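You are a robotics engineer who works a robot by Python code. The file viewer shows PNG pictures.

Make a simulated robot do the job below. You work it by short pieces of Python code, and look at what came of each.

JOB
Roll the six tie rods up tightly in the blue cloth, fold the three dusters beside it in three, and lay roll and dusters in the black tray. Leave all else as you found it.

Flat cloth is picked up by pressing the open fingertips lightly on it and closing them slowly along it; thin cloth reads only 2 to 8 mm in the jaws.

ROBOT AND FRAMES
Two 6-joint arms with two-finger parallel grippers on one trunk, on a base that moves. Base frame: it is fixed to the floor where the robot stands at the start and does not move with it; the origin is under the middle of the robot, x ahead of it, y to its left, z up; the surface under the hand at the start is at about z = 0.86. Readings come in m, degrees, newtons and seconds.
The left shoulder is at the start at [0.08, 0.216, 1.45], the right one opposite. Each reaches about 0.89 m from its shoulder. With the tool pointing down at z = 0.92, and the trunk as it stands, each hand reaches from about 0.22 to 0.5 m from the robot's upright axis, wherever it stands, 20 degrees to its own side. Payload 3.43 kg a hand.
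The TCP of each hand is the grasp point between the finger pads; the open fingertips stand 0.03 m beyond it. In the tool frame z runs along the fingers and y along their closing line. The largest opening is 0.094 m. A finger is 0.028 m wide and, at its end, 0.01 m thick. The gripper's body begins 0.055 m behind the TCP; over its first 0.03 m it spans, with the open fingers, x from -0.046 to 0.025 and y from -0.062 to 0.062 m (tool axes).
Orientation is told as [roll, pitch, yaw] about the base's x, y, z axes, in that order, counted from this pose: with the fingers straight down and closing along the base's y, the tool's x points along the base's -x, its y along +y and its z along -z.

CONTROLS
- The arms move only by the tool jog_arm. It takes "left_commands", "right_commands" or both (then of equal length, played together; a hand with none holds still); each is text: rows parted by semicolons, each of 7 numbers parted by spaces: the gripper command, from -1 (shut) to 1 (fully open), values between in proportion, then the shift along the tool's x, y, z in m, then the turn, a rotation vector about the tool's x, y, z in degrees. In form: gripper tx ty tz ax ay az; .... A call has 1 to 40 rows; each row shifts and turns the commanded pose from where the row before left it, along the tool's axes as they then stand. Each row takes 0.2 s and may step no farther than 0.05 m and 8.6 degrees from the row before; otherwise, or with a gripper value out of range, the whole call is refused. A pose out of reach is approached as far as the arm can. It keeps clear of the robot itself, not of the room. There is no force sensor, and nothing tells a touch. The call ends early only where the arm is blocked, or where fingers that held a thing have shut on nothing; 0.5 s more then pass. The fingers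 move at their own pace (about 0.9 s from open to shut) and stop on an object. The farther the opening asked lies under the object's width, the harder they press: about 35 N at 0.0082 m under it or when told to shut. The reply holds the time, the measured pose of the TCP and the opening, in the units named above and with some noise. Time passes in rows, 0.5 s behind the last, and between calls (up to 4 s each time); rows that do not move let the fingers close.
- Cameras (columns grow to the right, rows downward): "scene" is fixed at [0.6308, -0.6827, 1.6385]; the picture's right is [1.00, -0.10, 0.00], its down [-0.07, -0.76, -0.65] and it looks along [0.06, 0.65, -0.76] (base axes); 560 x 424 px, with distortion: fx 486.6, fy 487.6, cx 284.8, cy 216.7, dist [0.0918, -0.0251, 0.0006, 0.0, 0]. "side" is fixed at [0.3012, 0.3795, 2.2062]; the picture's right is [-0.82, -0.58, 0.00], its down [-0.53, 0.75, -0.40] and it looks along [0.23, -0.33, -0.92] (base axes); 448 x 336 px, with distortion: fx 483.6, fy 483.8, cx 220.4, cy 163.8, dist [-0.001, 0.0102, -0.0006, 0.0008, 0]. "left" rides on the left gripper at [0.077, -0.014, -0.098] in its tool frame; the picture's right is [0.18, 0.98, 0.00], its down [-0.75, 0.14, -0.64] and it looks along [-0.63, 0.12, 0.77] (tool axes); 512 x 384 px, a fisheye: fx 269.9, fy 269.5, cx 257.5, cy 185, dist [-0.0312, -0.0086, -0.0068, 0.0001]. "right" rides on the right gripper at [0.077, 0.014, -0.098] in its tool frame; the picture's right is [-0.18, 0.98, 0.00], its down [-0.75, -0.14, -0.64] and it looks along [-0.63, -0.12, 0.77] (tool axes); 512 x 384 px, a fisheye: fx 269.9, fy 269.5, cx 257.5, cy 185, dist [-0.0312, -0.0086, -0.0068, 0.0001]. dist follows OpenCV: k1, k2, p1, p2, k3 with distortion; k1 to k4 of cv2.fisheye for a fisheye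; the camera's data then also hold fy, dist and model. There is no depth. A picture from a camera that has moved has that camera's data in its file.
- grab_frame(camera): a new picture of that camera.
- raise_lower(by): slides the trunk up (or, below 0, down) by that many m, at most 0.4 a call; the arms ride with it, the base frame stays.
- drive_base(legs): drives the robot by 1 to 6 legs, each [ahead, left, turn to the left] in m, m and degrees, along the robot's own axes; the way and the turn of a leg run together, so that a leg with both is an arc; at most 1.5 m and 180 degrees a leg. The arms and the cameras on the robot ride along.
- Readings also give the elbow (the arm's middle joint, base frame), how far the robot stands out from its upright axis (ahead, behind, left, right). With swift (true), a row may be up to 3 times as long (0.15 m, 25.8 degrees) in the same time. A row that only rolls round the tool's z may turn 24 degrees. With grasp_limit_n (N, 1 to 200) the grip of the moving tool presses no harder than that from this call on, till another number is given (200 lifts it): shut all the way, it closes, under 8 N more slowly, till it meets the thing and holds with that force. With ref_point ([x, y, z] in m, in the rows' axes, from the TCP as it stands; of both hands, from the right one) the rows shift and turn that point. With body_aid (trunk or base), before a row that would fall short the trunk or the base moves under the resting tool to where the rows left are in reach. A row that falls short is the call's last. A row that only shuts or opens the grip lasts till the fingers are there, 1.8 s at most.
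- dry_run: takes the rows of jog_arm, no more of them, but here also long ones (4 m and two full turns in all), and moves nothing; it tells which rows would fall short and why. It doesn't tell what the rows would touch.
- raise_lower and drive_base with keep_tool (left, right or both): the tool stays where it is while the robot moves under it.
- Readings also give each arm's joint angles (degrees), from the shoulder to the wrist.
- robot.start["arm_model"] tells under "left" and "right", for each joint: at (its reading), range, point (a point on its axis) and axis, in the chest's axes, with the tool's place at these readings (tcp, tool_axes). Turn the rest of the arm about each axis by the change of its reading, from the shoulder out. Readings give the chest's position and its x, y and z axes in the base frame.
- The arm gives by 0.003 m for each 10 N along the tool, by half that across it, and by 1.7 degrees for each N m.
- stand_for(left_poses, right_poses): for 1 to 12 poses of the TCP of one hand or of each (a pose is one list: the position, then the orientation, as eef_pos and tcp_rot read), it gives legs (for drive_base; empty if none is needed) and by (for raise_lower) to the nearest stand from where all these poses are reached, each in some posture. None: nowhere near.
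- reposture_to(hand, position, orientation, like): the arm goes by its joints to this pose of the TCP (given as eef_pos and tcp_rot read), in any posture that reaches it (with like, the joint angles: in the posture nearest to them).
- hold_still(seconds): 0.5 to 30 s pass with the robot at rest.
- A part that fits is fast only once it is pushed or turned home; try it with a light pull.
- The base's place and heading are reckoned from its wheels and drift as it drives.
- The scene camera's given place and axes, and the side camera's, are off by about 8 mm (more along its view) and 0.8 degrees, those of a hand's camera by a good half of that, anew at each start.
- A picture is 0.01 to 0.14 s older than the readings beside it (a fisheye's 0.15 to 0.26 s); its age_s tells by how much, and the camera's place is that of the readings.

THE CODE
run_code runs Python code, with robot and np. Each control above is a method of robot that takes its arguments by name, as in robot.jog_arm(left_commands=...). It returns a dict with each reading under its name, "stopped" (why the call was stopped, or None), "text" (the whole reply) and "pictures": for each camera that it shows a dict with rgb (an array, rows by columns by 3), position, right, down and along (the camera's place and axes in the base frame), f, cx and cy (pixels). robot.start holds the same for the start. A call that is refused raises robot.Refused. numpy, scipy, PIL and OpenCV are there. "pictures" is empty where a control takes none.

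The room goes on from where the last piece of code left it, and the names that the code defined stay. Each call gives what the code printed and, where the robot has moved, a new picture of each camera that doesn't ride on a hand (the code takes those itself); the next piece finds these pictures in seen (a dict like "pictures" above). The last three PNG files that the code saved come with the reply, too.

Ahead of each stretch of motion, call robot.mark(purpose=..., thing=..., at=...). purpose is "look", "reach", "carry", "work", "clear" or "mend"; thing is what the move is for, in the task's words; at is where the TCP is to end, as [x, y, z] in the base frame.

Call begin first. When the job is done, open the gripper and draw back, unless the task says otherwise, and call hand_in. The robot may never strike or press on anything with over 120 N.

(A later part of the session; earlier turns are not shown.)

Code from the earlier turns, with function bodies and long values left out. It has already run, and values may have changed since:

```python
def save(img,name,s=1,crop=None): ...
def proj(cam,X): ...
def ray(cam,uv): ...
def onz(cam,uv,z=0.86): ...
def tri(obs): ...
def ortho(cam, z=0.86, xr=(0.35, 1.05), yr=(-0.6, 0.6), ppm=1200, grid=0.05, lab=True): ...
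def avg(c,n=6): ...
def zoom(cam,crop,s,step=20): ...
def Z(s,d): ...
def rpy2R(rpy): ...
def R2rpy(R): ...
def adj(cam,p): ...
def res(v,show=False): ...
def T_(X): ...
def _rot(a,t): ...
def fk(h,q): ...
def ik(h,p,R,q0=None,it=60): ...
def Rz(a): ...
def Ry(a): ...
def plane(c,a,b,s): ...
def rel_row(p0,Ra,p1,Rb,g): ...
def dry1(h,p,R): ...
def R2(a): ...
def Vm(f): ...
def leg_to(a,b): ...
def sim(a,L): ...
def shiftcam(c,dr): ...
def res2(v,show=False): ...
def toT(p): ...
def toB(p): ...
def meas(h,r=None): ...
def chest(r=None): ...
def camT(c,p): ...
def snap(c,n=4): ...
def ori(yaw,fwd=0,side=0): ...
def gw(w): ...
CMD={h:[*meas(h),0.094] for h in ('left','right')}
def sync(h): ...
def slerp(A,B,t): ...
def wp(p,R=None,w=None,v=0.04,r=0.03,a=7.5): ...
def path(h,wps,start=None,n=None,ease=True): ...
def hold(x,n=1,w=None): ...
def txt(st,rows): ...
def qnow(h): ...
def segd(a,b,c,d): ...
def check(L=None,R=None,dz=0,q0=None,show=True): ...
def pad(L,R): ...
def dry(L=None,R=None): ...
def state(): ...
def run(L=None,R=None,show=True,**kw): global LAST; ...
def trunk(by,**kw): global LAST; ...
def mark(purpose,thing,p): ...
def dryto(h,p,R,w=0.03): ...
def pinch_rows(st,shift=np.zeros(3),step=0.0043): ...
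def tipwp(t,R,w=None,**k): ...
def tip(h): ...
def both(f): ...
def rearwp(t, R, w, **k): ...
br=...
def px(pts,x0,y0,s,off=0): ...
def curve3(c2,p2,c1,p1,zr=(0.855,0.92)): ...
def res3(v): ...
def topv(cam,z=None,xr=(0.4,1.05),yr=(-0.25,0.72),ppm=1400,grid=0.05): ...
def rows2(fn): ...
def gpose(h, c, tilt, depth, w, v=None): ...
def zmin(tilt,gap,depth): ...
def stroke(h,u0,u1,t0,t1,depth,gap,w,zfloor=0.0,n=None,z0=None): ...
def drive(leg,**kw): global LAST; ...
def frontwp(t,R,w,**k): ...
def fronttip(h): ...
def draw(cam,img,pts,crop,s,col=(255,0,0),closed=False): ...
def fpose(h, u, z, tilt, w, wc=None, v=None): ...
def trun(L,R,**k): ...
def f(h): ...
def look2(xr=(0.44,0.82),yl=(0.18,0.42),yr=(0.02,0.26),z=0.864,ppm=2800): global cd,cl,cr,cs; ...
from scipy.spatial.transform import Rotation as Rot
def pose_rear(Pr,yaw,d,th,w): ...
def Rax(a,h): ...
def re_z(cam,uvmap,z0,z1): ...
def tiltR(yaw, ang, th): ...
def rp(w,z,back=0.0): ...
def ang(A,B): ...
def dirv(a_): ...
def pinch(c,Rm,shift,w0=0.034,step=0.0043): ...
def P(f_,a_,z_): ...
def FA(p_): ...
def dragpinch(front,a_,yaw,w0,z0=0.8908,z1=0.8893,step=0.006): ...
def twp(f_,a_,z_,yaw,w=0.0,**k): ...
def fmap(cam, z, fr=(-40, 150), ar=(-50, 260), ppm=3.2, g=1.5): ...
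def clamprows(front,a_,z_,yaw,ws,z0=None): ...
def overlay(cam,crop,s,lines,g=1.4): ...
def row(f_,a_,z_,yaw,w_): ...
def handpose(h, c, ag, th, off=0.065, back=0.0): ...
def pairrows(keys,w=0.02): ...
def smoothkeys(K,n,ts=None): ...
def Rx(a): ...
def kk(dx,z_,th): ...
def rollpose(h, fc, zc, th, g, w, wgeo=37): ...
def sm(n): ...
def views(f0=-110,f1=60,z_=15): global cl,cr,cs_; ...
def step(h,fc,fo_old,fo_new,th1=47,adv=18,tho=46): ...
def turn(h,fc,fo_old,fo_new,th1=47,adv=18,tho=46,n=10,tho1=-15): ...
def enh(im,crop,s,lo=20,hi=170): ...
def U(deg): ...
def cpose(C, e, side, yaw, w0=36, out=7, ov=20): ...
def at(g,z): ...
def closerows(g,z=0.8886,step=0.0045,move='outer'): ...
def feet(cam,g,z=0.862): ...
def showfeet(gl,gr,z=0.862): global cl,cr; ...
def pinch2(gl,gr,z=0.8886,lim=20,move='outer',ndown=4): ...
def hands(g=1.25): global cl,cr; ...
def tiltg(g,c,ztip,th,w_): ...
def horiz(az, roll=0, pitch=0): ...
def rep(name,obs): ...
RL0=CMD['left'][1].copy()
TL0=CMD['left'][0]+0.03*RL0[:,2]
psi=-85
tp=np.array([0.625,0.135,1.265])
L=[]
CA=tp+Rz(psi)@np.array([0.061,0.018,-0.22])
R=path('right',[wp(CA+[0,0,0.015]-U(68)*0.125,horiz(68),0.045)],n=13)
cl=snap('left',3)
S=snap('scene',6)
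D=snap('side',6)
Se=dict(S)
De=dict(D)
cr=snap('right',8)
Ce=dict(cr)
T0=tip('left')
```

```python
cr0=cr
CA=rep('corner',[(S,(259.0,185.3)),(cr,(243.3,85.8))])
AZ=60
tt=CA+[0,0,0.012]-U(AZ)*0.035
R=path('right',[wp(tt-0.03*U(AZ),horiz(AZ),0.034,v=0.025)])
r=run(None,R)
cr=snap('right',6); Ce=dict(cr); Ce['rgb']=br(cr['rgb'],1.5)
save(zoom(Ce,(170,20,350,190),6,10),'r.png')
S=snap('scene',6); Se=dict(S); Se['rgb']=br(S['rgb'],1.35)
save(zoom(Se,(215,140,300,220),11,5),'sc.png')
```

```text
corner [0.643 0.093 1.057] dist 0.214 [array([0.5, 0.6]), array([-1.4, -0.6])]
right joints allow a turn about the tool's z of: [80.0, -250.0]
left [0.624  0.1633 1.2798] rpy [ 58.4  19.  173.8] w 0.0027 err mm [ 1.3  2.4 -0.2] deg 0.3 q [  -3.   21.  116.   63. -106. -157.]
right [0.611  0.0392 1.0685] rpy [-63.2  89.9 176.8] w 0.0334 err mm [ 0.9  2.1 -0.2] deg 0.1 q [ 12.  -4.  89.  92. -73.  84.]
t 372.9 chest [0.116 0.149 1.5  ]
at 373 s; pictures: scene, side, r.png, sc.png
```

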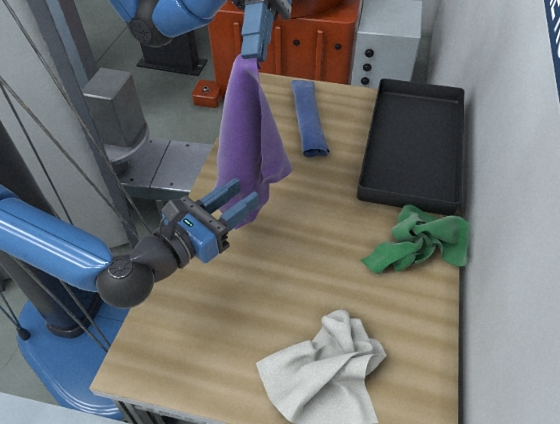

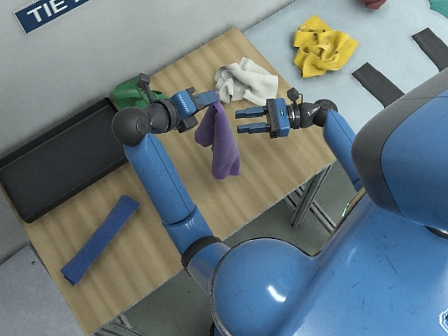

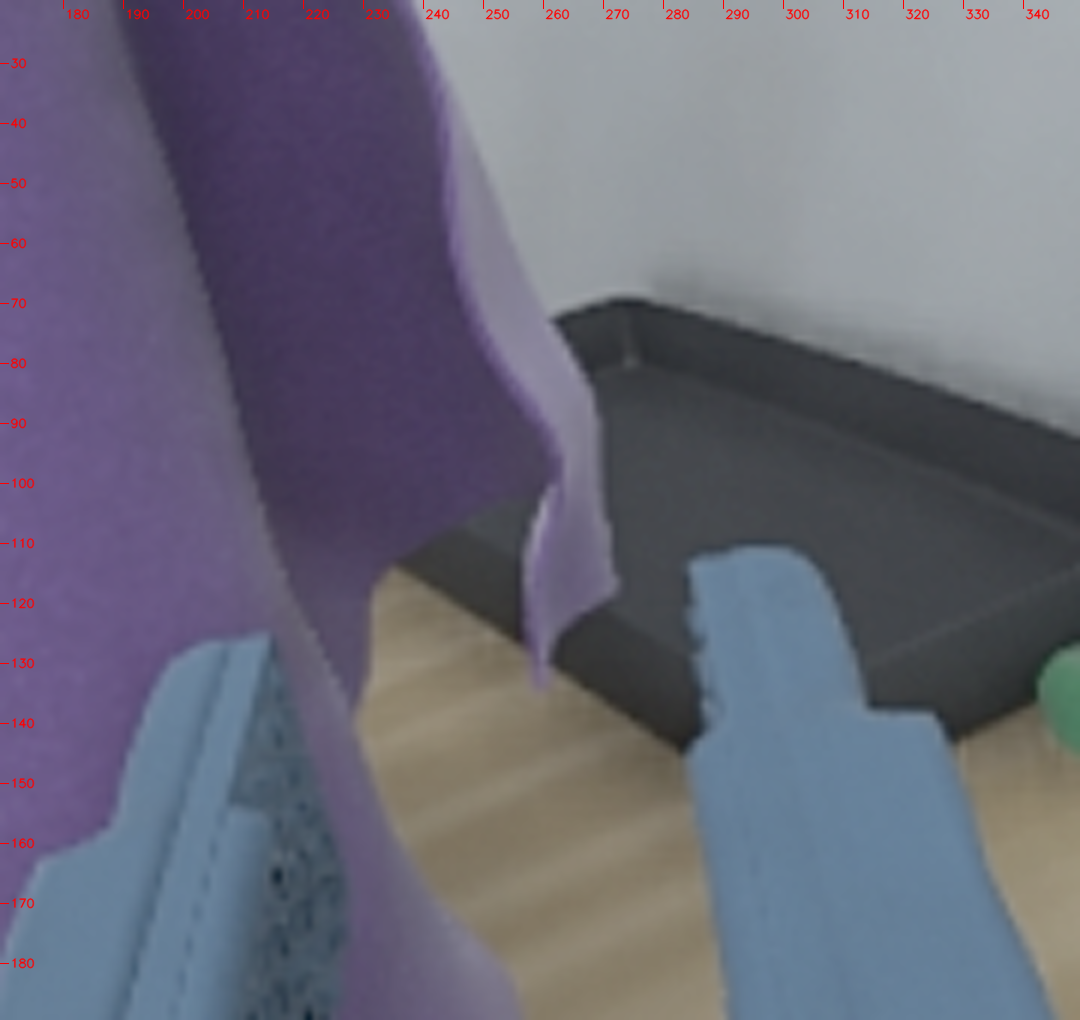

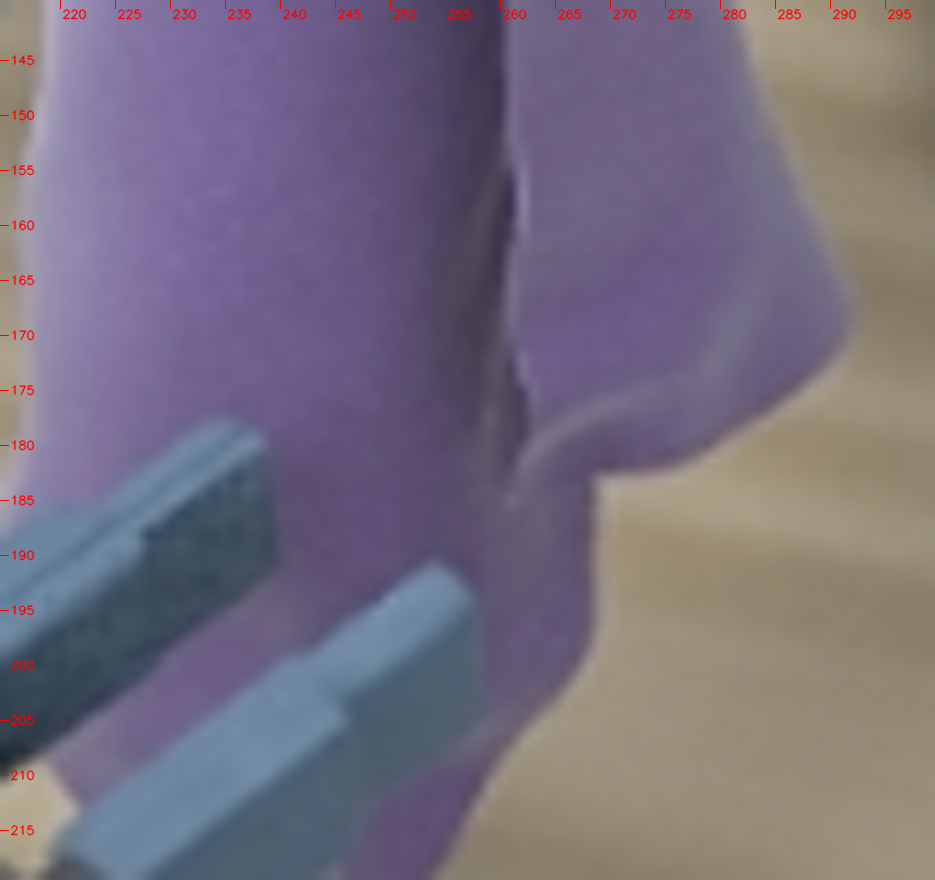

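```python
CA=rep('corner',[(cr,(259.6,134.3)),(cr0,(243.3,85.8))])
CA2=rep('corner+scene',[(cr,(259.6,134.3)),(cr0,(243.3,85.8)),(S,(258.2,185.5))])
p_,Rm=meas('right'); tp_=p_+0.03*Rm[:,2]
print('corner in tool frame from tip',np.round(Rm.T@(CA-tp_)*1000,1),np.round(Rm.T@(CA2-tp_)*1000,1))
e1=rep('edge kink',[(cr,(262.5,97)),(cr0,(243.8,58))]); print(np.round(Rm.T@(e1-tp_)*1000,1))
e2=rep('bottom edge',[(cr,(272.5,117)),(cr0,(255.5,77))]); print(np.round(Rm.T@(e2-tp_)*1000,1))
# silhouette of the middle fold at the fingers' height
for z_ in (1.055,1.07,1.085):
    for uv in ((213,110),(222,128),(228,140),(233,155)):
        q=onz(cr,uv,z_); print(z_,uv,np.round(Rm.T@(q-tp_)*1000),end=' | ')
    print()
```

```text
corner [0.643 0.092 1.056] dist 0.215 [array([ 0.9, -1.1]), array([-0.7,  0.8])]
corner+scene [0.642 0.092 1.057] dist 0.214 [array([-0.3, -1.7]), array([-1.7,  0.2]), array([0.5, 1. ])]
corner in tool frame from tip [-12.8   0.9  31.7] [-11.8   0.3  31. ]
edge kink [0.647 0.088 1.081] dist 0.192 [array([ 0.7, -1.1]), array([-0.5,  0.8])]
[12.8  7.1 30.3]
bottom edge [0.66  0.104 1.057] dist 0.214 [array([ 0.2, -0.2]), array([-0.1,  0.2])]
[-11.5  10.   50.3]
1.055 (213, 110) [-13. -39.  89.] | 1.055 (222, 128) [-13. -27.  51.] | 1.055 (228, 140) [-13. -21.  31.] | 1.055 (233, 155) [-13. -16.  12.] | 
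1.07 (213, 110) [  2. -30.  51.] | 1.07 (222, 128) [  2. -20.  20.] | 1.07 (228, 140) [  2. -15.   4.] | 1.07 (233, 155) [  1. -11. -12.] | 
1.085 (213, 110) [ 17. -20.  14.] | 1.085 (222, 128) [ 16. -12. -11.] | 1.085 (228, 140) [ 16.  -9. -23.] | 1.085 (233, 155) [ 16.  -6. -35.] |
at 373 s; pictures: none, as the robot has not moved
```

```python
p0,Rm,_=CMD['right']
t1=p0+Rm@np.array([0,0.0045,0.016]); t2=p0+Rm@np.array([0,0.0045,0.050])
R=path('right',[wp(t1,Rm,0.028,v=0.02),wp(t2,Rm,0.028,v=0.015)])
R+=hold(R[-1],1,0.0)
r=run(None,R,grasp_limit_n=25)
hands()
S=snap('scene',4); Se=dict(S); Se['rgb']=br(S['rgb'],1.35)
save(zoom(Se,(190,50,340,270),5),'sc.png')
```

```text
right joints allow a turn about the tool's z of: [80.0, -250.0]
left [0.6241 0.1631 1.2798] rpy [ 58.4  19.  173.8] w 0.0027 err mm [ 1.3  2.2 -0.2] deg 0.3 q [  -3.   21.  116.   63. -106. -157.]
right [0.6399 0.0793 1.0687] rpy [  17.9   89.6 -102. ] w 0.0019 err mm [ 0.8  1.1 -0. ] deg 0.4 q [  4.  -1.  85.  92. -65.  84.]
t 376.1 chest [0.116 0.148 1.5  ]
at 376 s; pictures: scene, side, hands.png, sc.png
```

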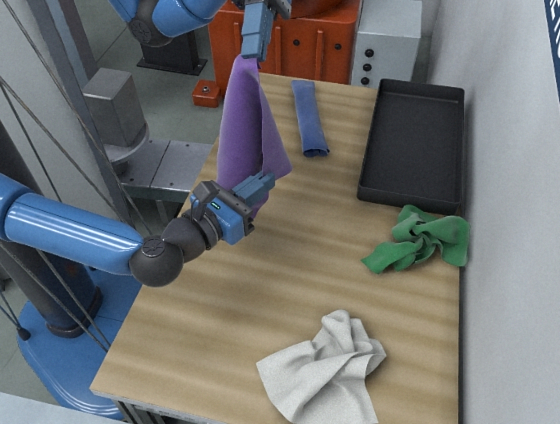

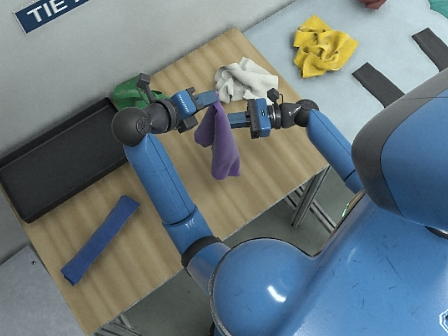

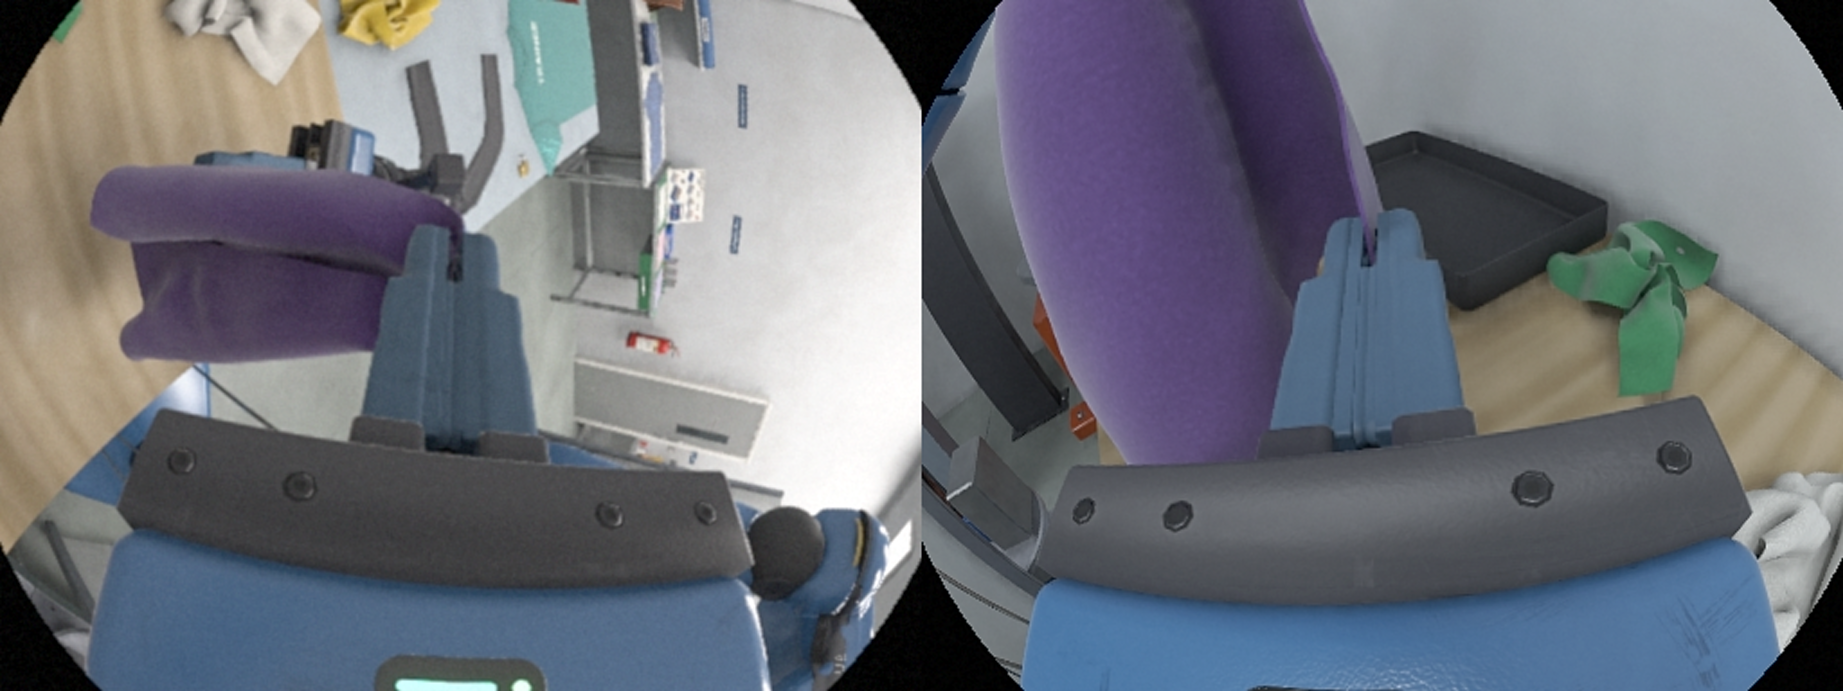

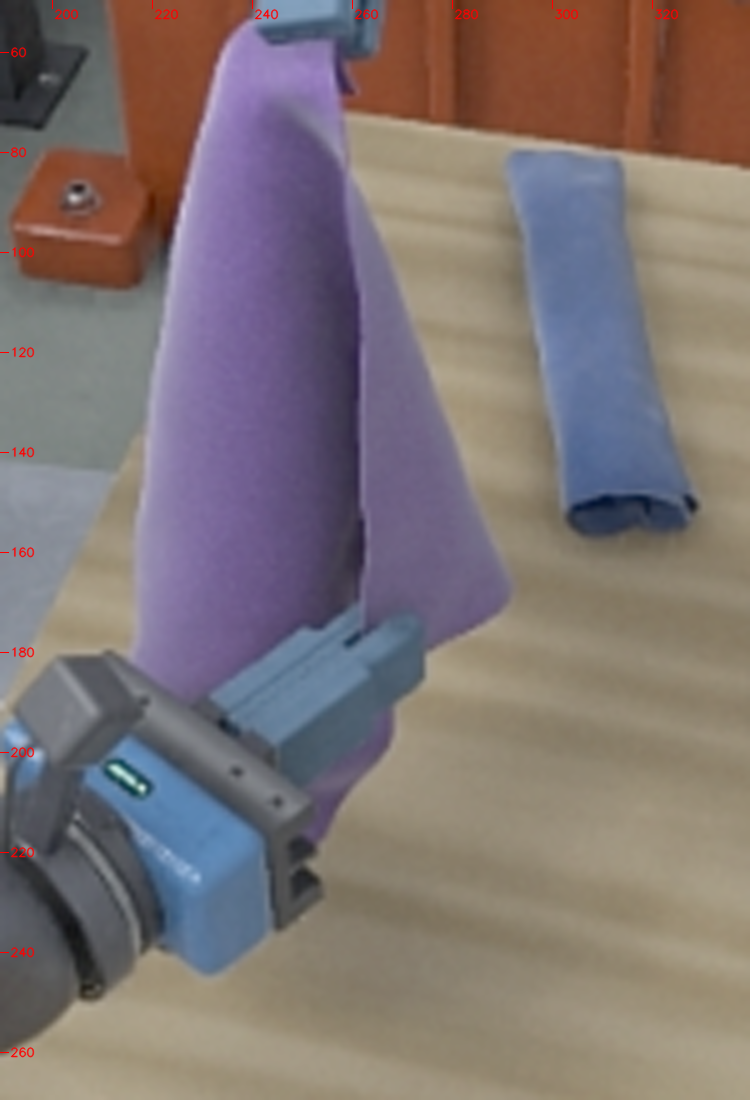

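```python
from scipy.spatial.transform import Slerp
def rsl(Ra,Rb,s): return Slerp([0,1],Rot.from_matrix([Ra,Rb]))([s]).as_matrix()[0]
def tipof(row_): return row_[0]+0.03*row_[1][:,2]
def trow(t,Rm,w_=0.0): return [np.asarray(t,float)-0.03*Rm[:,2],Rm,w_]
def spreadrows(mid1,d1,Rl1,Rr1,n,dip=0.012):
    tl,tr=tipof(CMD['left']),tipof(CMD['right']); m0=(tl+tr)/2; d0=tl-tr
    L=[];R=[]; l0,l1=np.linalg.norm(d0),np.linalg.norm(d1)
    for s in sm(n):
        d_=d0/l0*(1-s)+np.array(d1)/l1*s; d_=d_/np.linalg.norm(d_)*(l0+(l1-l0)*s-dip*np.sin(np.pi*s))
        m_=m0+(np.array(mid1)-m0)*s
        L.append(trow(m_+d_/2,rsl(CMD['left'][1],Rl1,s))); R.append(trow(m_-d_/2,rsl(CMD['right'][1],Rr1,s)))
    return L,R
print(np.linalg.norm(tipof(CMD['left'])-tipof(CMD['right'])), ang(CMD['left'][1],ori(-175,50)), ang(CMD['right'][1],ori(-90,45)))
L,R=spreadrows([0.735,0.195,1.15],[0,0.202,0],ori(-175,50),ori(-90,45),15)
check(L,R)
for x_,z_,tl,tr in ((0.52,0.94,15,12),(0.60,0.865,0,-10)):
    check(L+path('left',[tipwp([x_,0.30,z_],ori(-178,tl),0)],start=L[-1]),R+path('right',[tipwp([x_,0.09,z_],ori(-90,tr),0)],start=R[-1]))
```

```text
0.20082463626526328 68.06715974733443 90.97620040160075
left n 15 margins [ 97.  74.  22. 104.   8.   2.] bad [] maxstep 6 q end [ -10.    8.  118.   -8.  -76. -166.]
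right n 15 margins [83. 65. 32. 76. 31. 62.] bad [] maxstep 9 q end [-24.  15. 111. -16. -84. 109.]
arm clearance 0.031 at row 14
left n 24 margins [ 94.  52.  22. 104.   8.   2.] bad [] maxstep 6 q end [ -13.  -14.  115.   -3.  -87. -165.]
right n 24 margins [77. 60. 32. 76. 23. 53.] bad [] maxstep 9 q end [-30.  -6. 108.  -6. -92. 119.]
arm clearance 0.031 at row 14
left n 24 margins [ 97.  71.  22. 104.   8.   2.] bad [] maxstep 8 q end [  -8.    9.   80.    0.  -88. -169.]
right n 24 margins [83. 65. 32. 76. 21. 62.] bad [] maxstep 10 q end [-20.  21.  61.   3. -92. 109.]
arm clearance 0.031 at row 14
at 376 s; pictures: none, as the robot has not moved
```

```python
mark('work','purple duster, spreading it',np.array([0.715,0.094,1.17]))
L,R=spreadrows([0.735,0.195,1.15],[0,0.202,0],ori(-166,50),ori(-90,45),15)
r=run(L,R)
for _ in range(3): robot.grab_frame(camera='side')
def allviews():
    global cl,cr,S,D
    cl=snap('left',2); cr=snap('right',2); S=snap('scene',4); D=snap('side',4)
    save(np.hstack([br(cl['rgb'],1.3),br(cr['rgb'],1.3)]),'hands.png',1.8)
    save(br(S['rgb'],1.2),'sc.png',2.4); save(br(D['rgb'],1.3),'d.png',2.8)
allviews()
```

```text
left joints allow a turn about the tool's z of: [10.0, -330.0]
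right joints allow a turn about the tool's z of: [60.0, -280.0]
left [0.7127 0.2977 1.169 ] rpy [  16.2   48.  -158.8] w 0.0027 err mm [ 0.7  1.7 -0.3] deg 0.1 q [ -10.    8.  118.   -8.  -76. -157.]
right [0.7149 0.0961 1.1704] rpy [ 44.9  -0.1 -90. ] w 0.0019 err mm [ 1.1  2.1 -0.8] deg 0.1 q [-24.  15. 110. -17. -84. 109.]
t 379.9 chest [0.116 0.148 1.5  ]
at 382 s; pictures: scene, side, hands.png, sc.png, d.png
```

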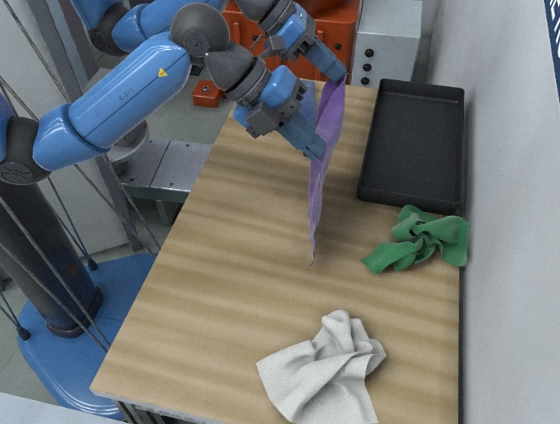

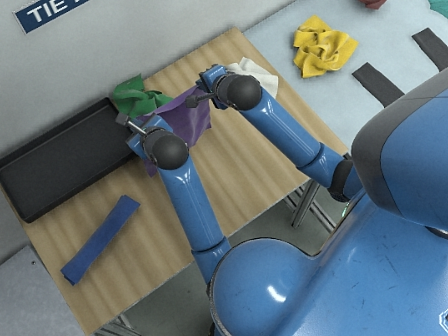

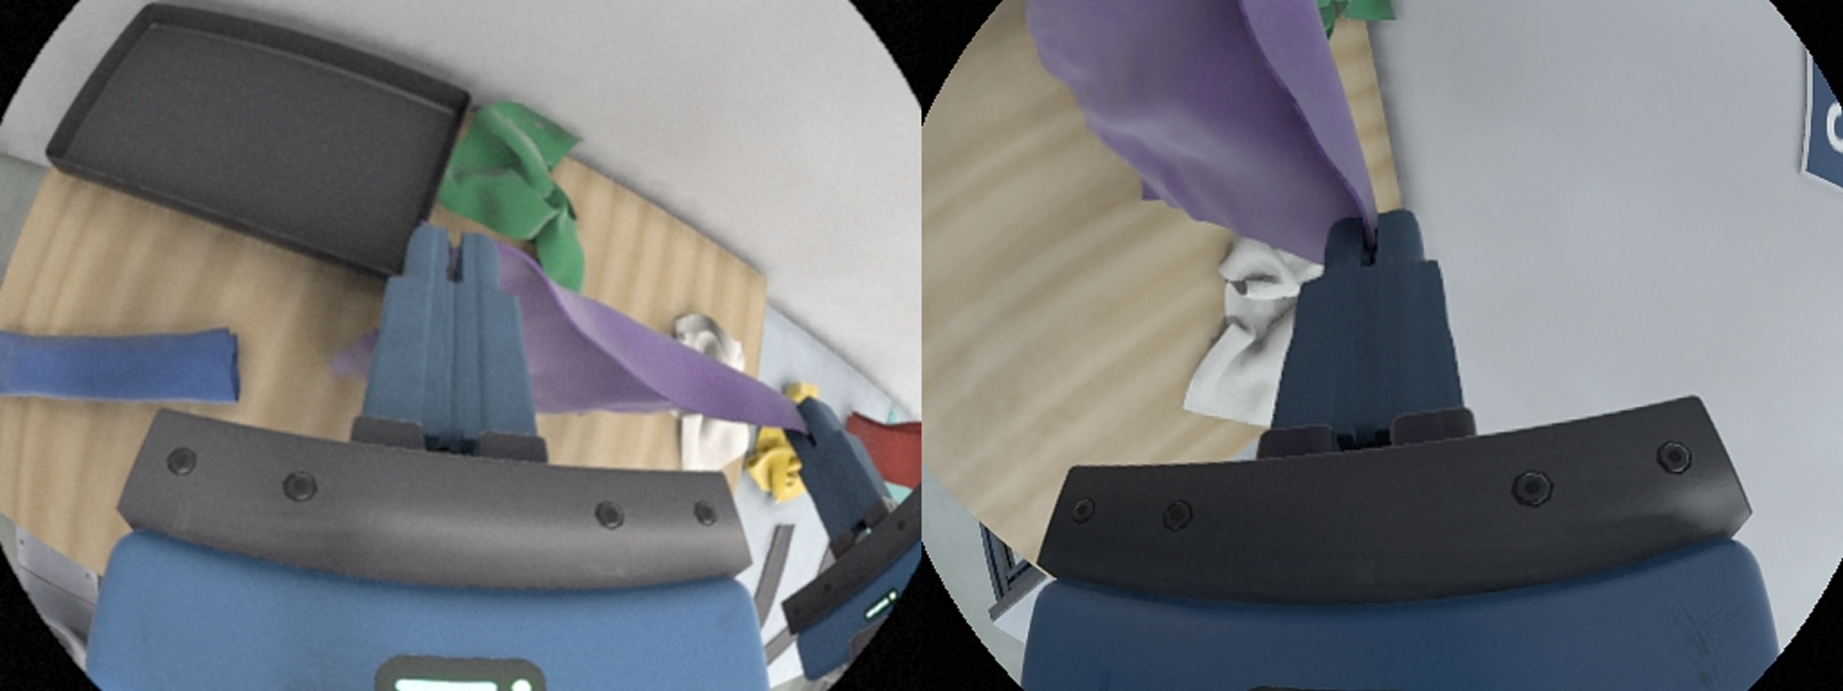

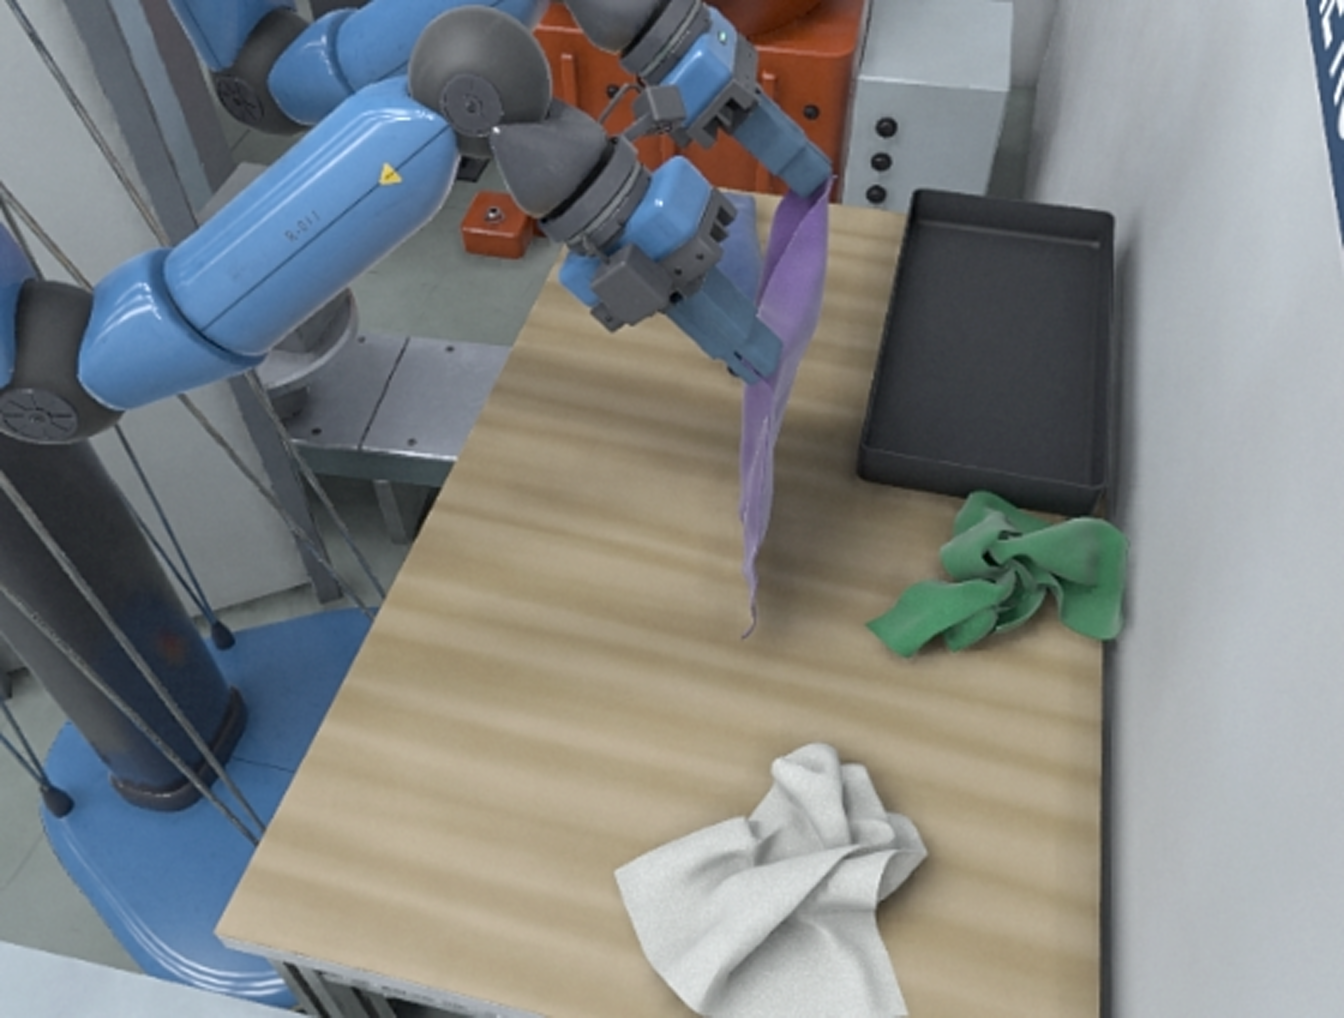

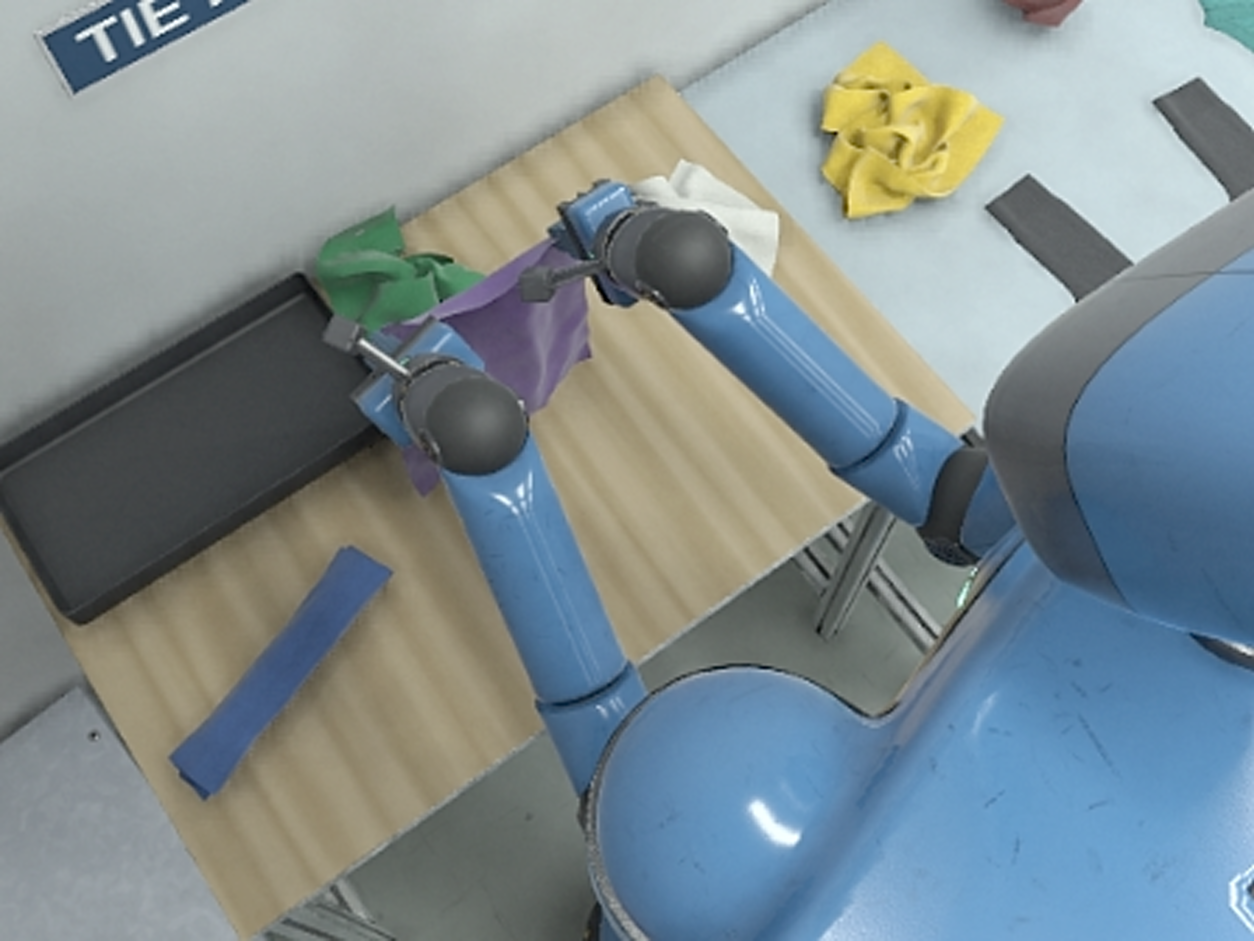

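```python
T0=tip('right')
b1=rep('bottom right',[(S,(306.5,265.5)),(D,(211.5,127.3)),(cr,((1143-921.6)/1.8,200/1.8))])
T0=tip('left')
b2=rep('bottom left',[(D,(151.3,176.8)),(cl,(184,208.5))])
print(np.linalg.norm(b1-b2),tip('left'),tip('right'))
De=dict(D); De['rgb']=br(D['rgb'],1.5)
save(zoom(De,(125,70,225,185),9),'d.png')
save(enh(cl['rgb'],(170,100,470,260),4.5,20,210),'l.png')
```

```text
bottom right [0.736 0.074 0.881] dist 0.269 [array([ 1.1, -0.1]), array([ 0.4, -0.2]), array([-1.5,  0.2])]
bottom left [0.703 0.313 0.889] dist 0.263 [array([ 0.6, -0.3]), array([-1.2, -0.6])]
0.24125664519069204 [0.7357 0.2977 1.1497] [0.7361 0.096  1.1491]
at 382 s; pictures: d.png, l.png
```

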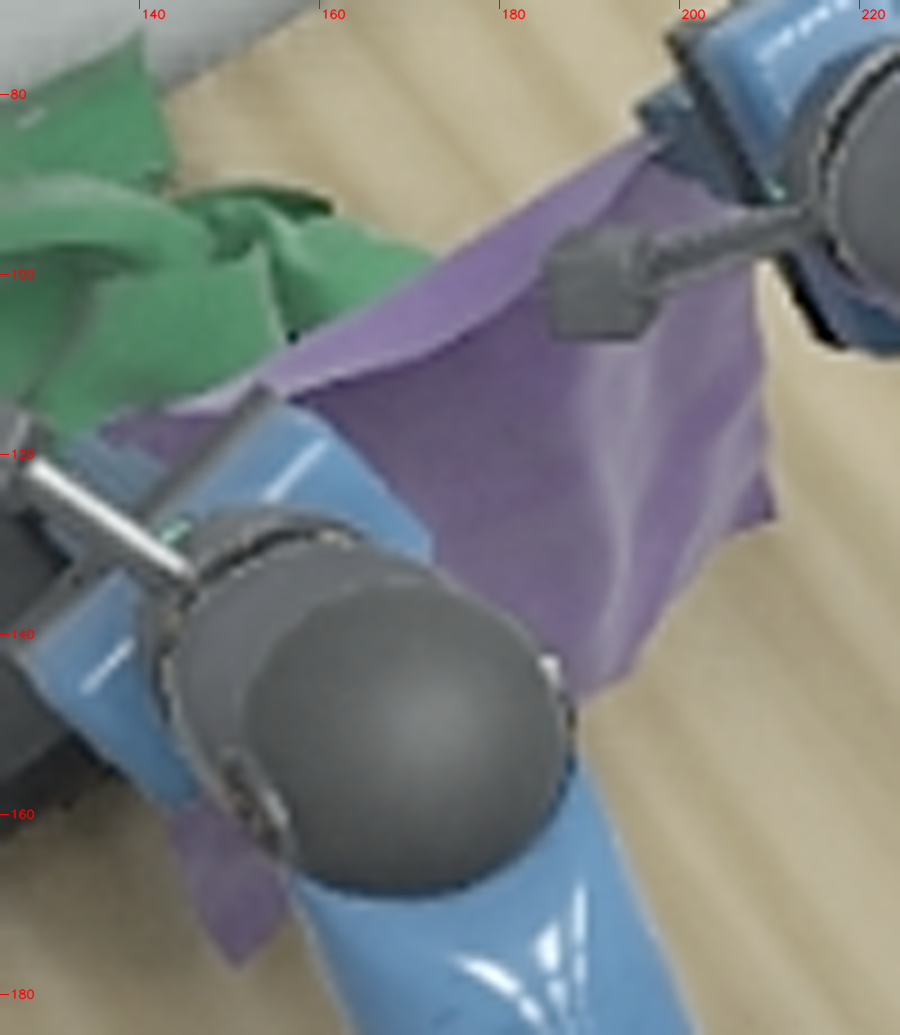

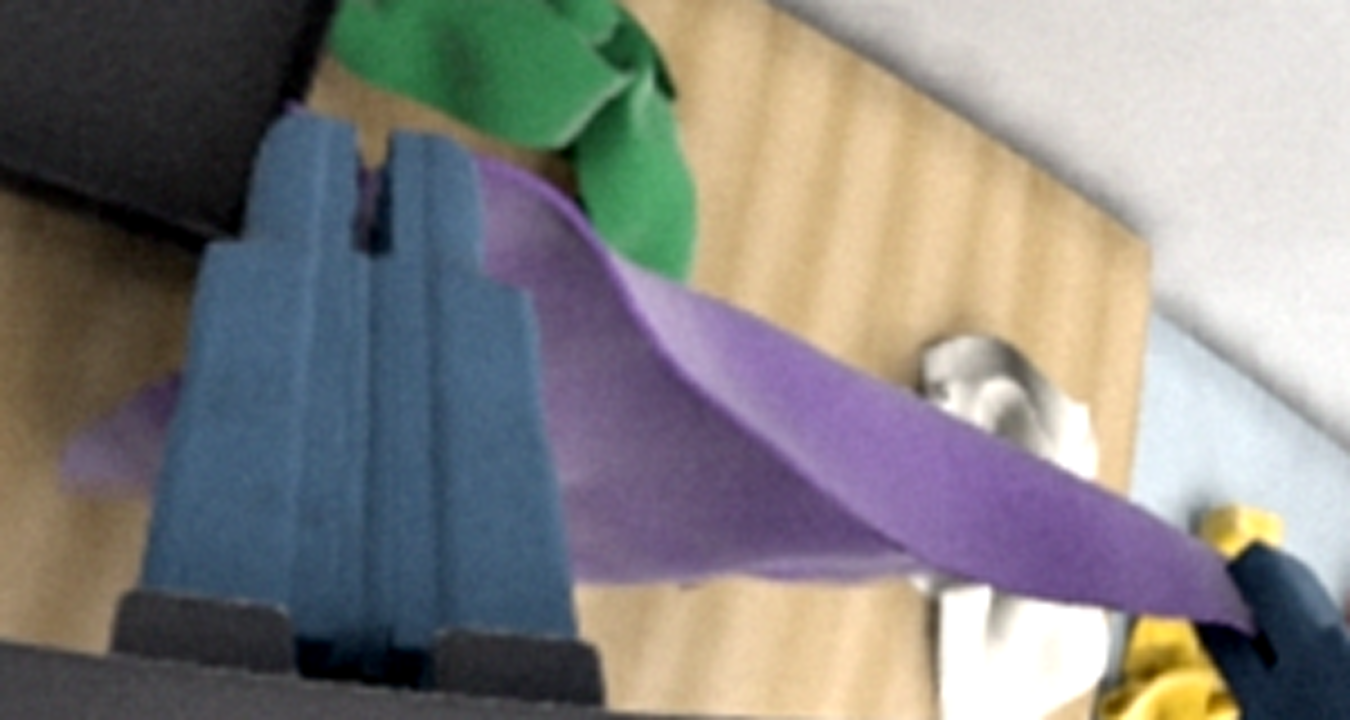

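```python
allviews(); state()
```

```text
left [0.7127 0.2977 1.169 ] rpy [  16.2   48.  -158.8] w 0.0027 err mm [ 0.7  1.7 -0.3] deg 0.1 q [ -10.    8.  118.   -8.  -76. -157.]
right [0.7149 0.0961 1.1704] rpy [ 44.9  -0.1 -90. ] w 0.0019 err mm [ 1.1  2.1 -0.8] deg 0.1 q [-24.  15. 110. -17. -84. 109.]
t 379.9 chest [0.116 0.148 1.5  ]
at 382 s; pictures: hands.png, sc.png, d.png
```

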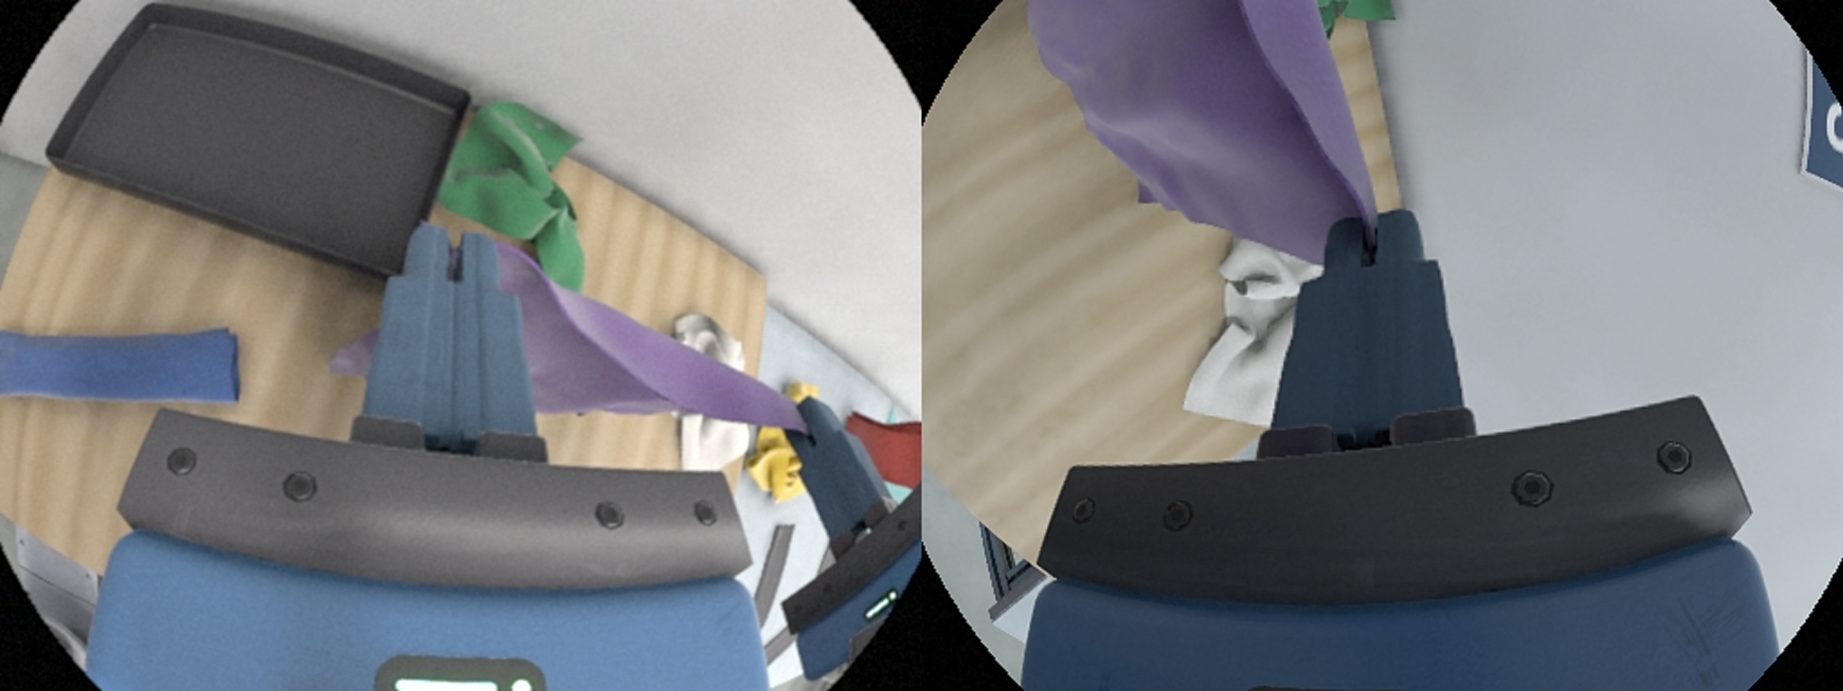

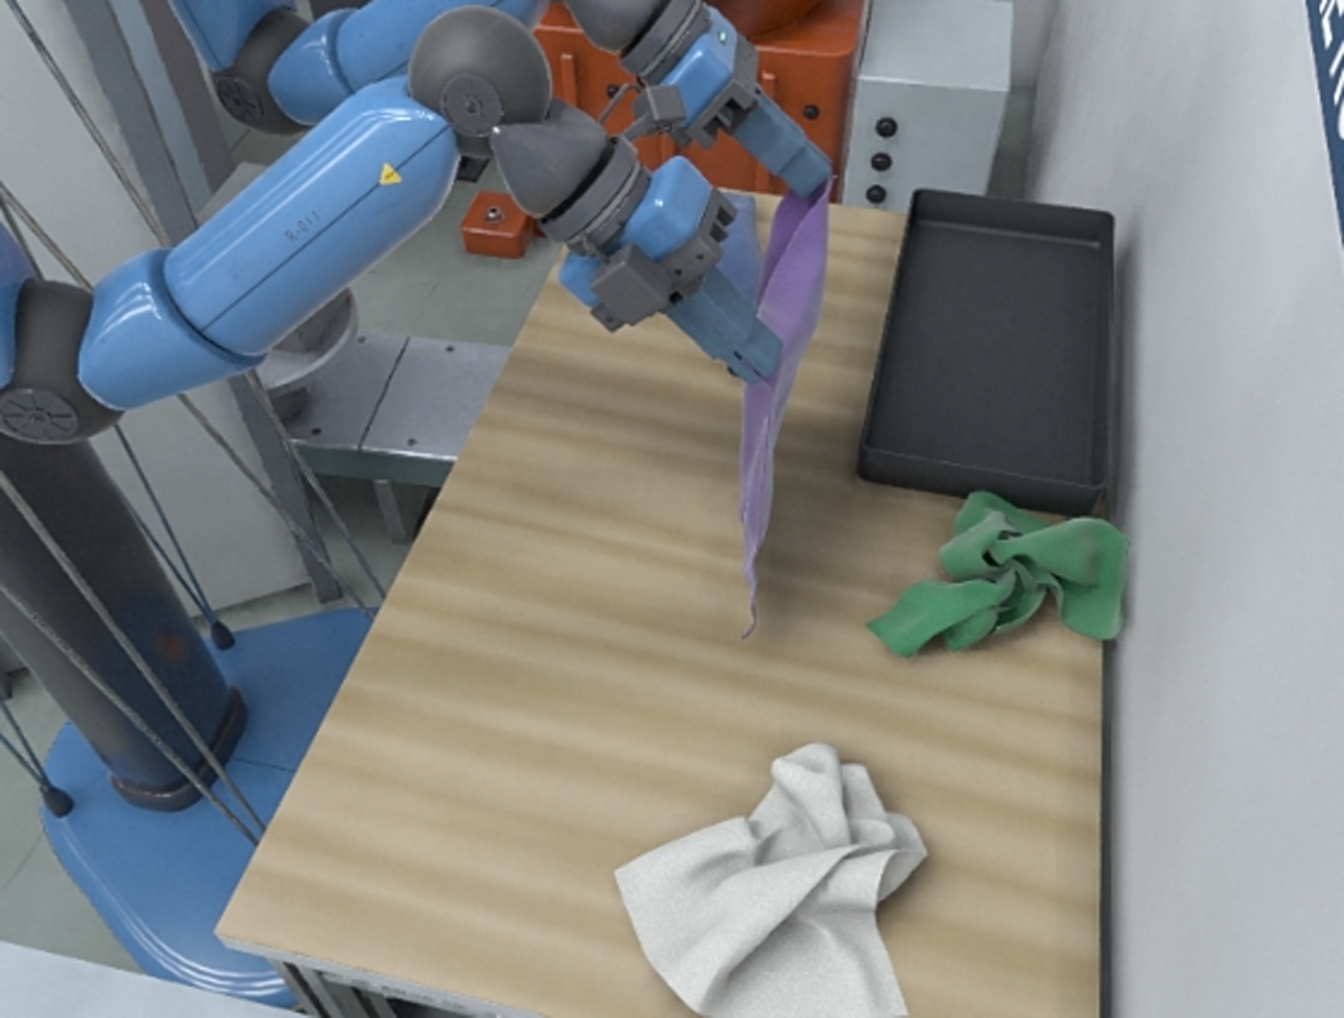

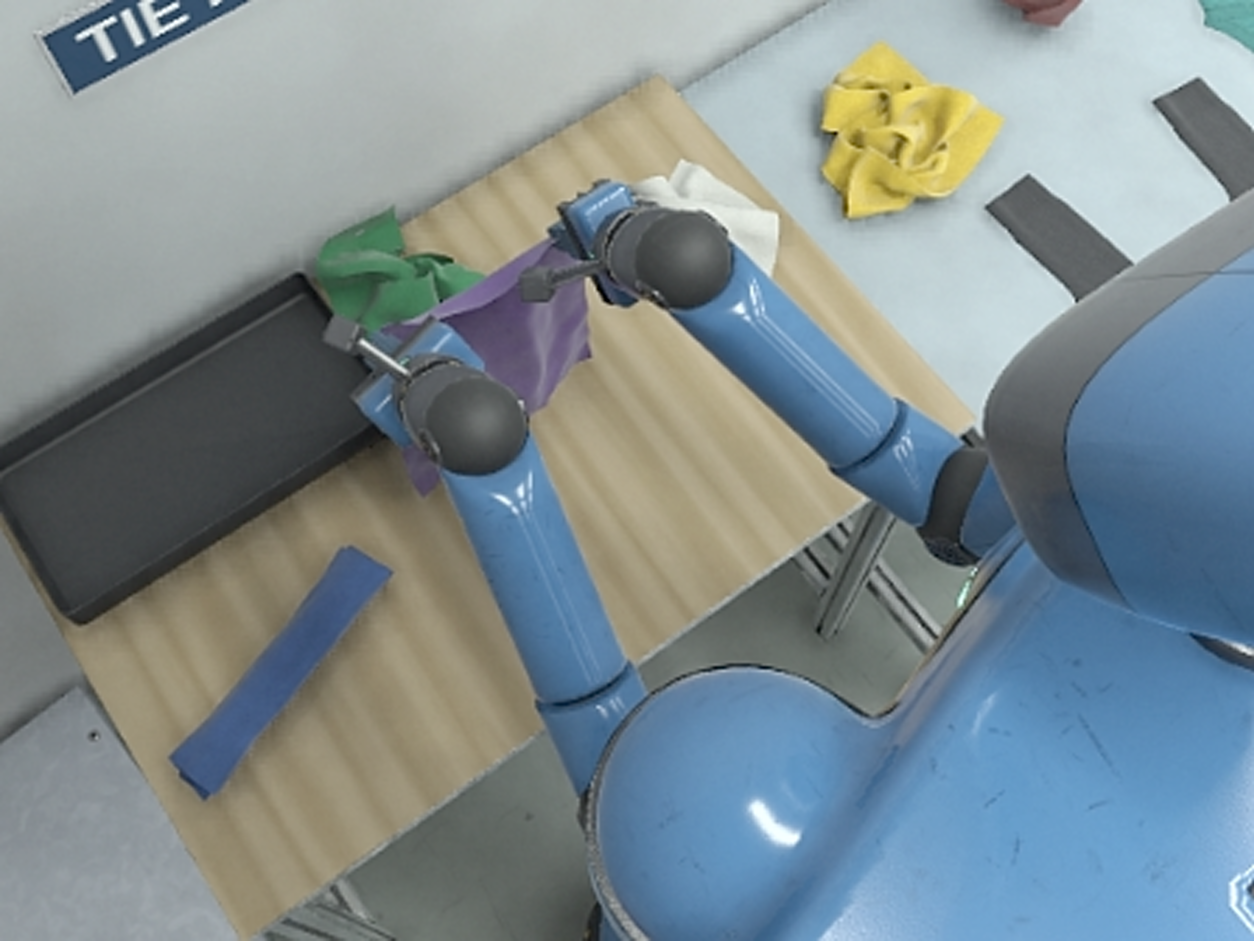

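```python
mark('work','purple duster',[0.72,0.31,1.16])
tl,tr=tipof(CMD['left']),tipof(CMD['right']); print(tl,tr)
n=4
L=[trow(tl+(np.array([0.733,0.308,1.143])-tl)*s,rsl(CMD['left'][1],ori(-170,42),s)) for s in sm(n)]
R=[trow(tr+(np.array([0.733,0.088,1.143])-tr)*s,rsl(CMD['right'][1],ori(-90,40),s)) for s in sm(n)]
check(L,R)
run(L,R)
allviews()
```

```text
[0.735 0.296 1.15 ] [0.735 0.094 1.15 ]
left n 4 margins [ 98.  74.  29. 156.  29.   9.] bad [] maxstep 3 q end [  -8.   12.  116.   -6.  -86. -163.]
right n 4 margins [ 83.  82.  36. 148.  26.  63.] bad [] maxstep 1 q end [-22.  17. 109. -14. -89. 107.]
arm clearance 0.033 at row 0
left joints allow a turn about the tool's z of: [0.0, -330.0]
right joints allow a turn about the tool's z of: [60.0, -280.0]
left [0.7136 0.3084 1.1653] rpy [   9.3   41.1 -166.6] w 0.0027 err mm [0.7 0.4 0. ] deg 0.4 q [  -7.   12.  116.   -5.  -86. -164.]
right [0.7154 0.0917 1.1654] rpy [ 39.6   0.1 -89.8] w 0.0019 err mm [ 1.6  3.7 -0.6] deg 0.4 q [-23.  18. 109. -14. -89. 108.]
t 383.7 chest [0.116 0.148 1.5  ]
at 385 s; pictures: scene, side, hands.png, sc.png, d.png
```

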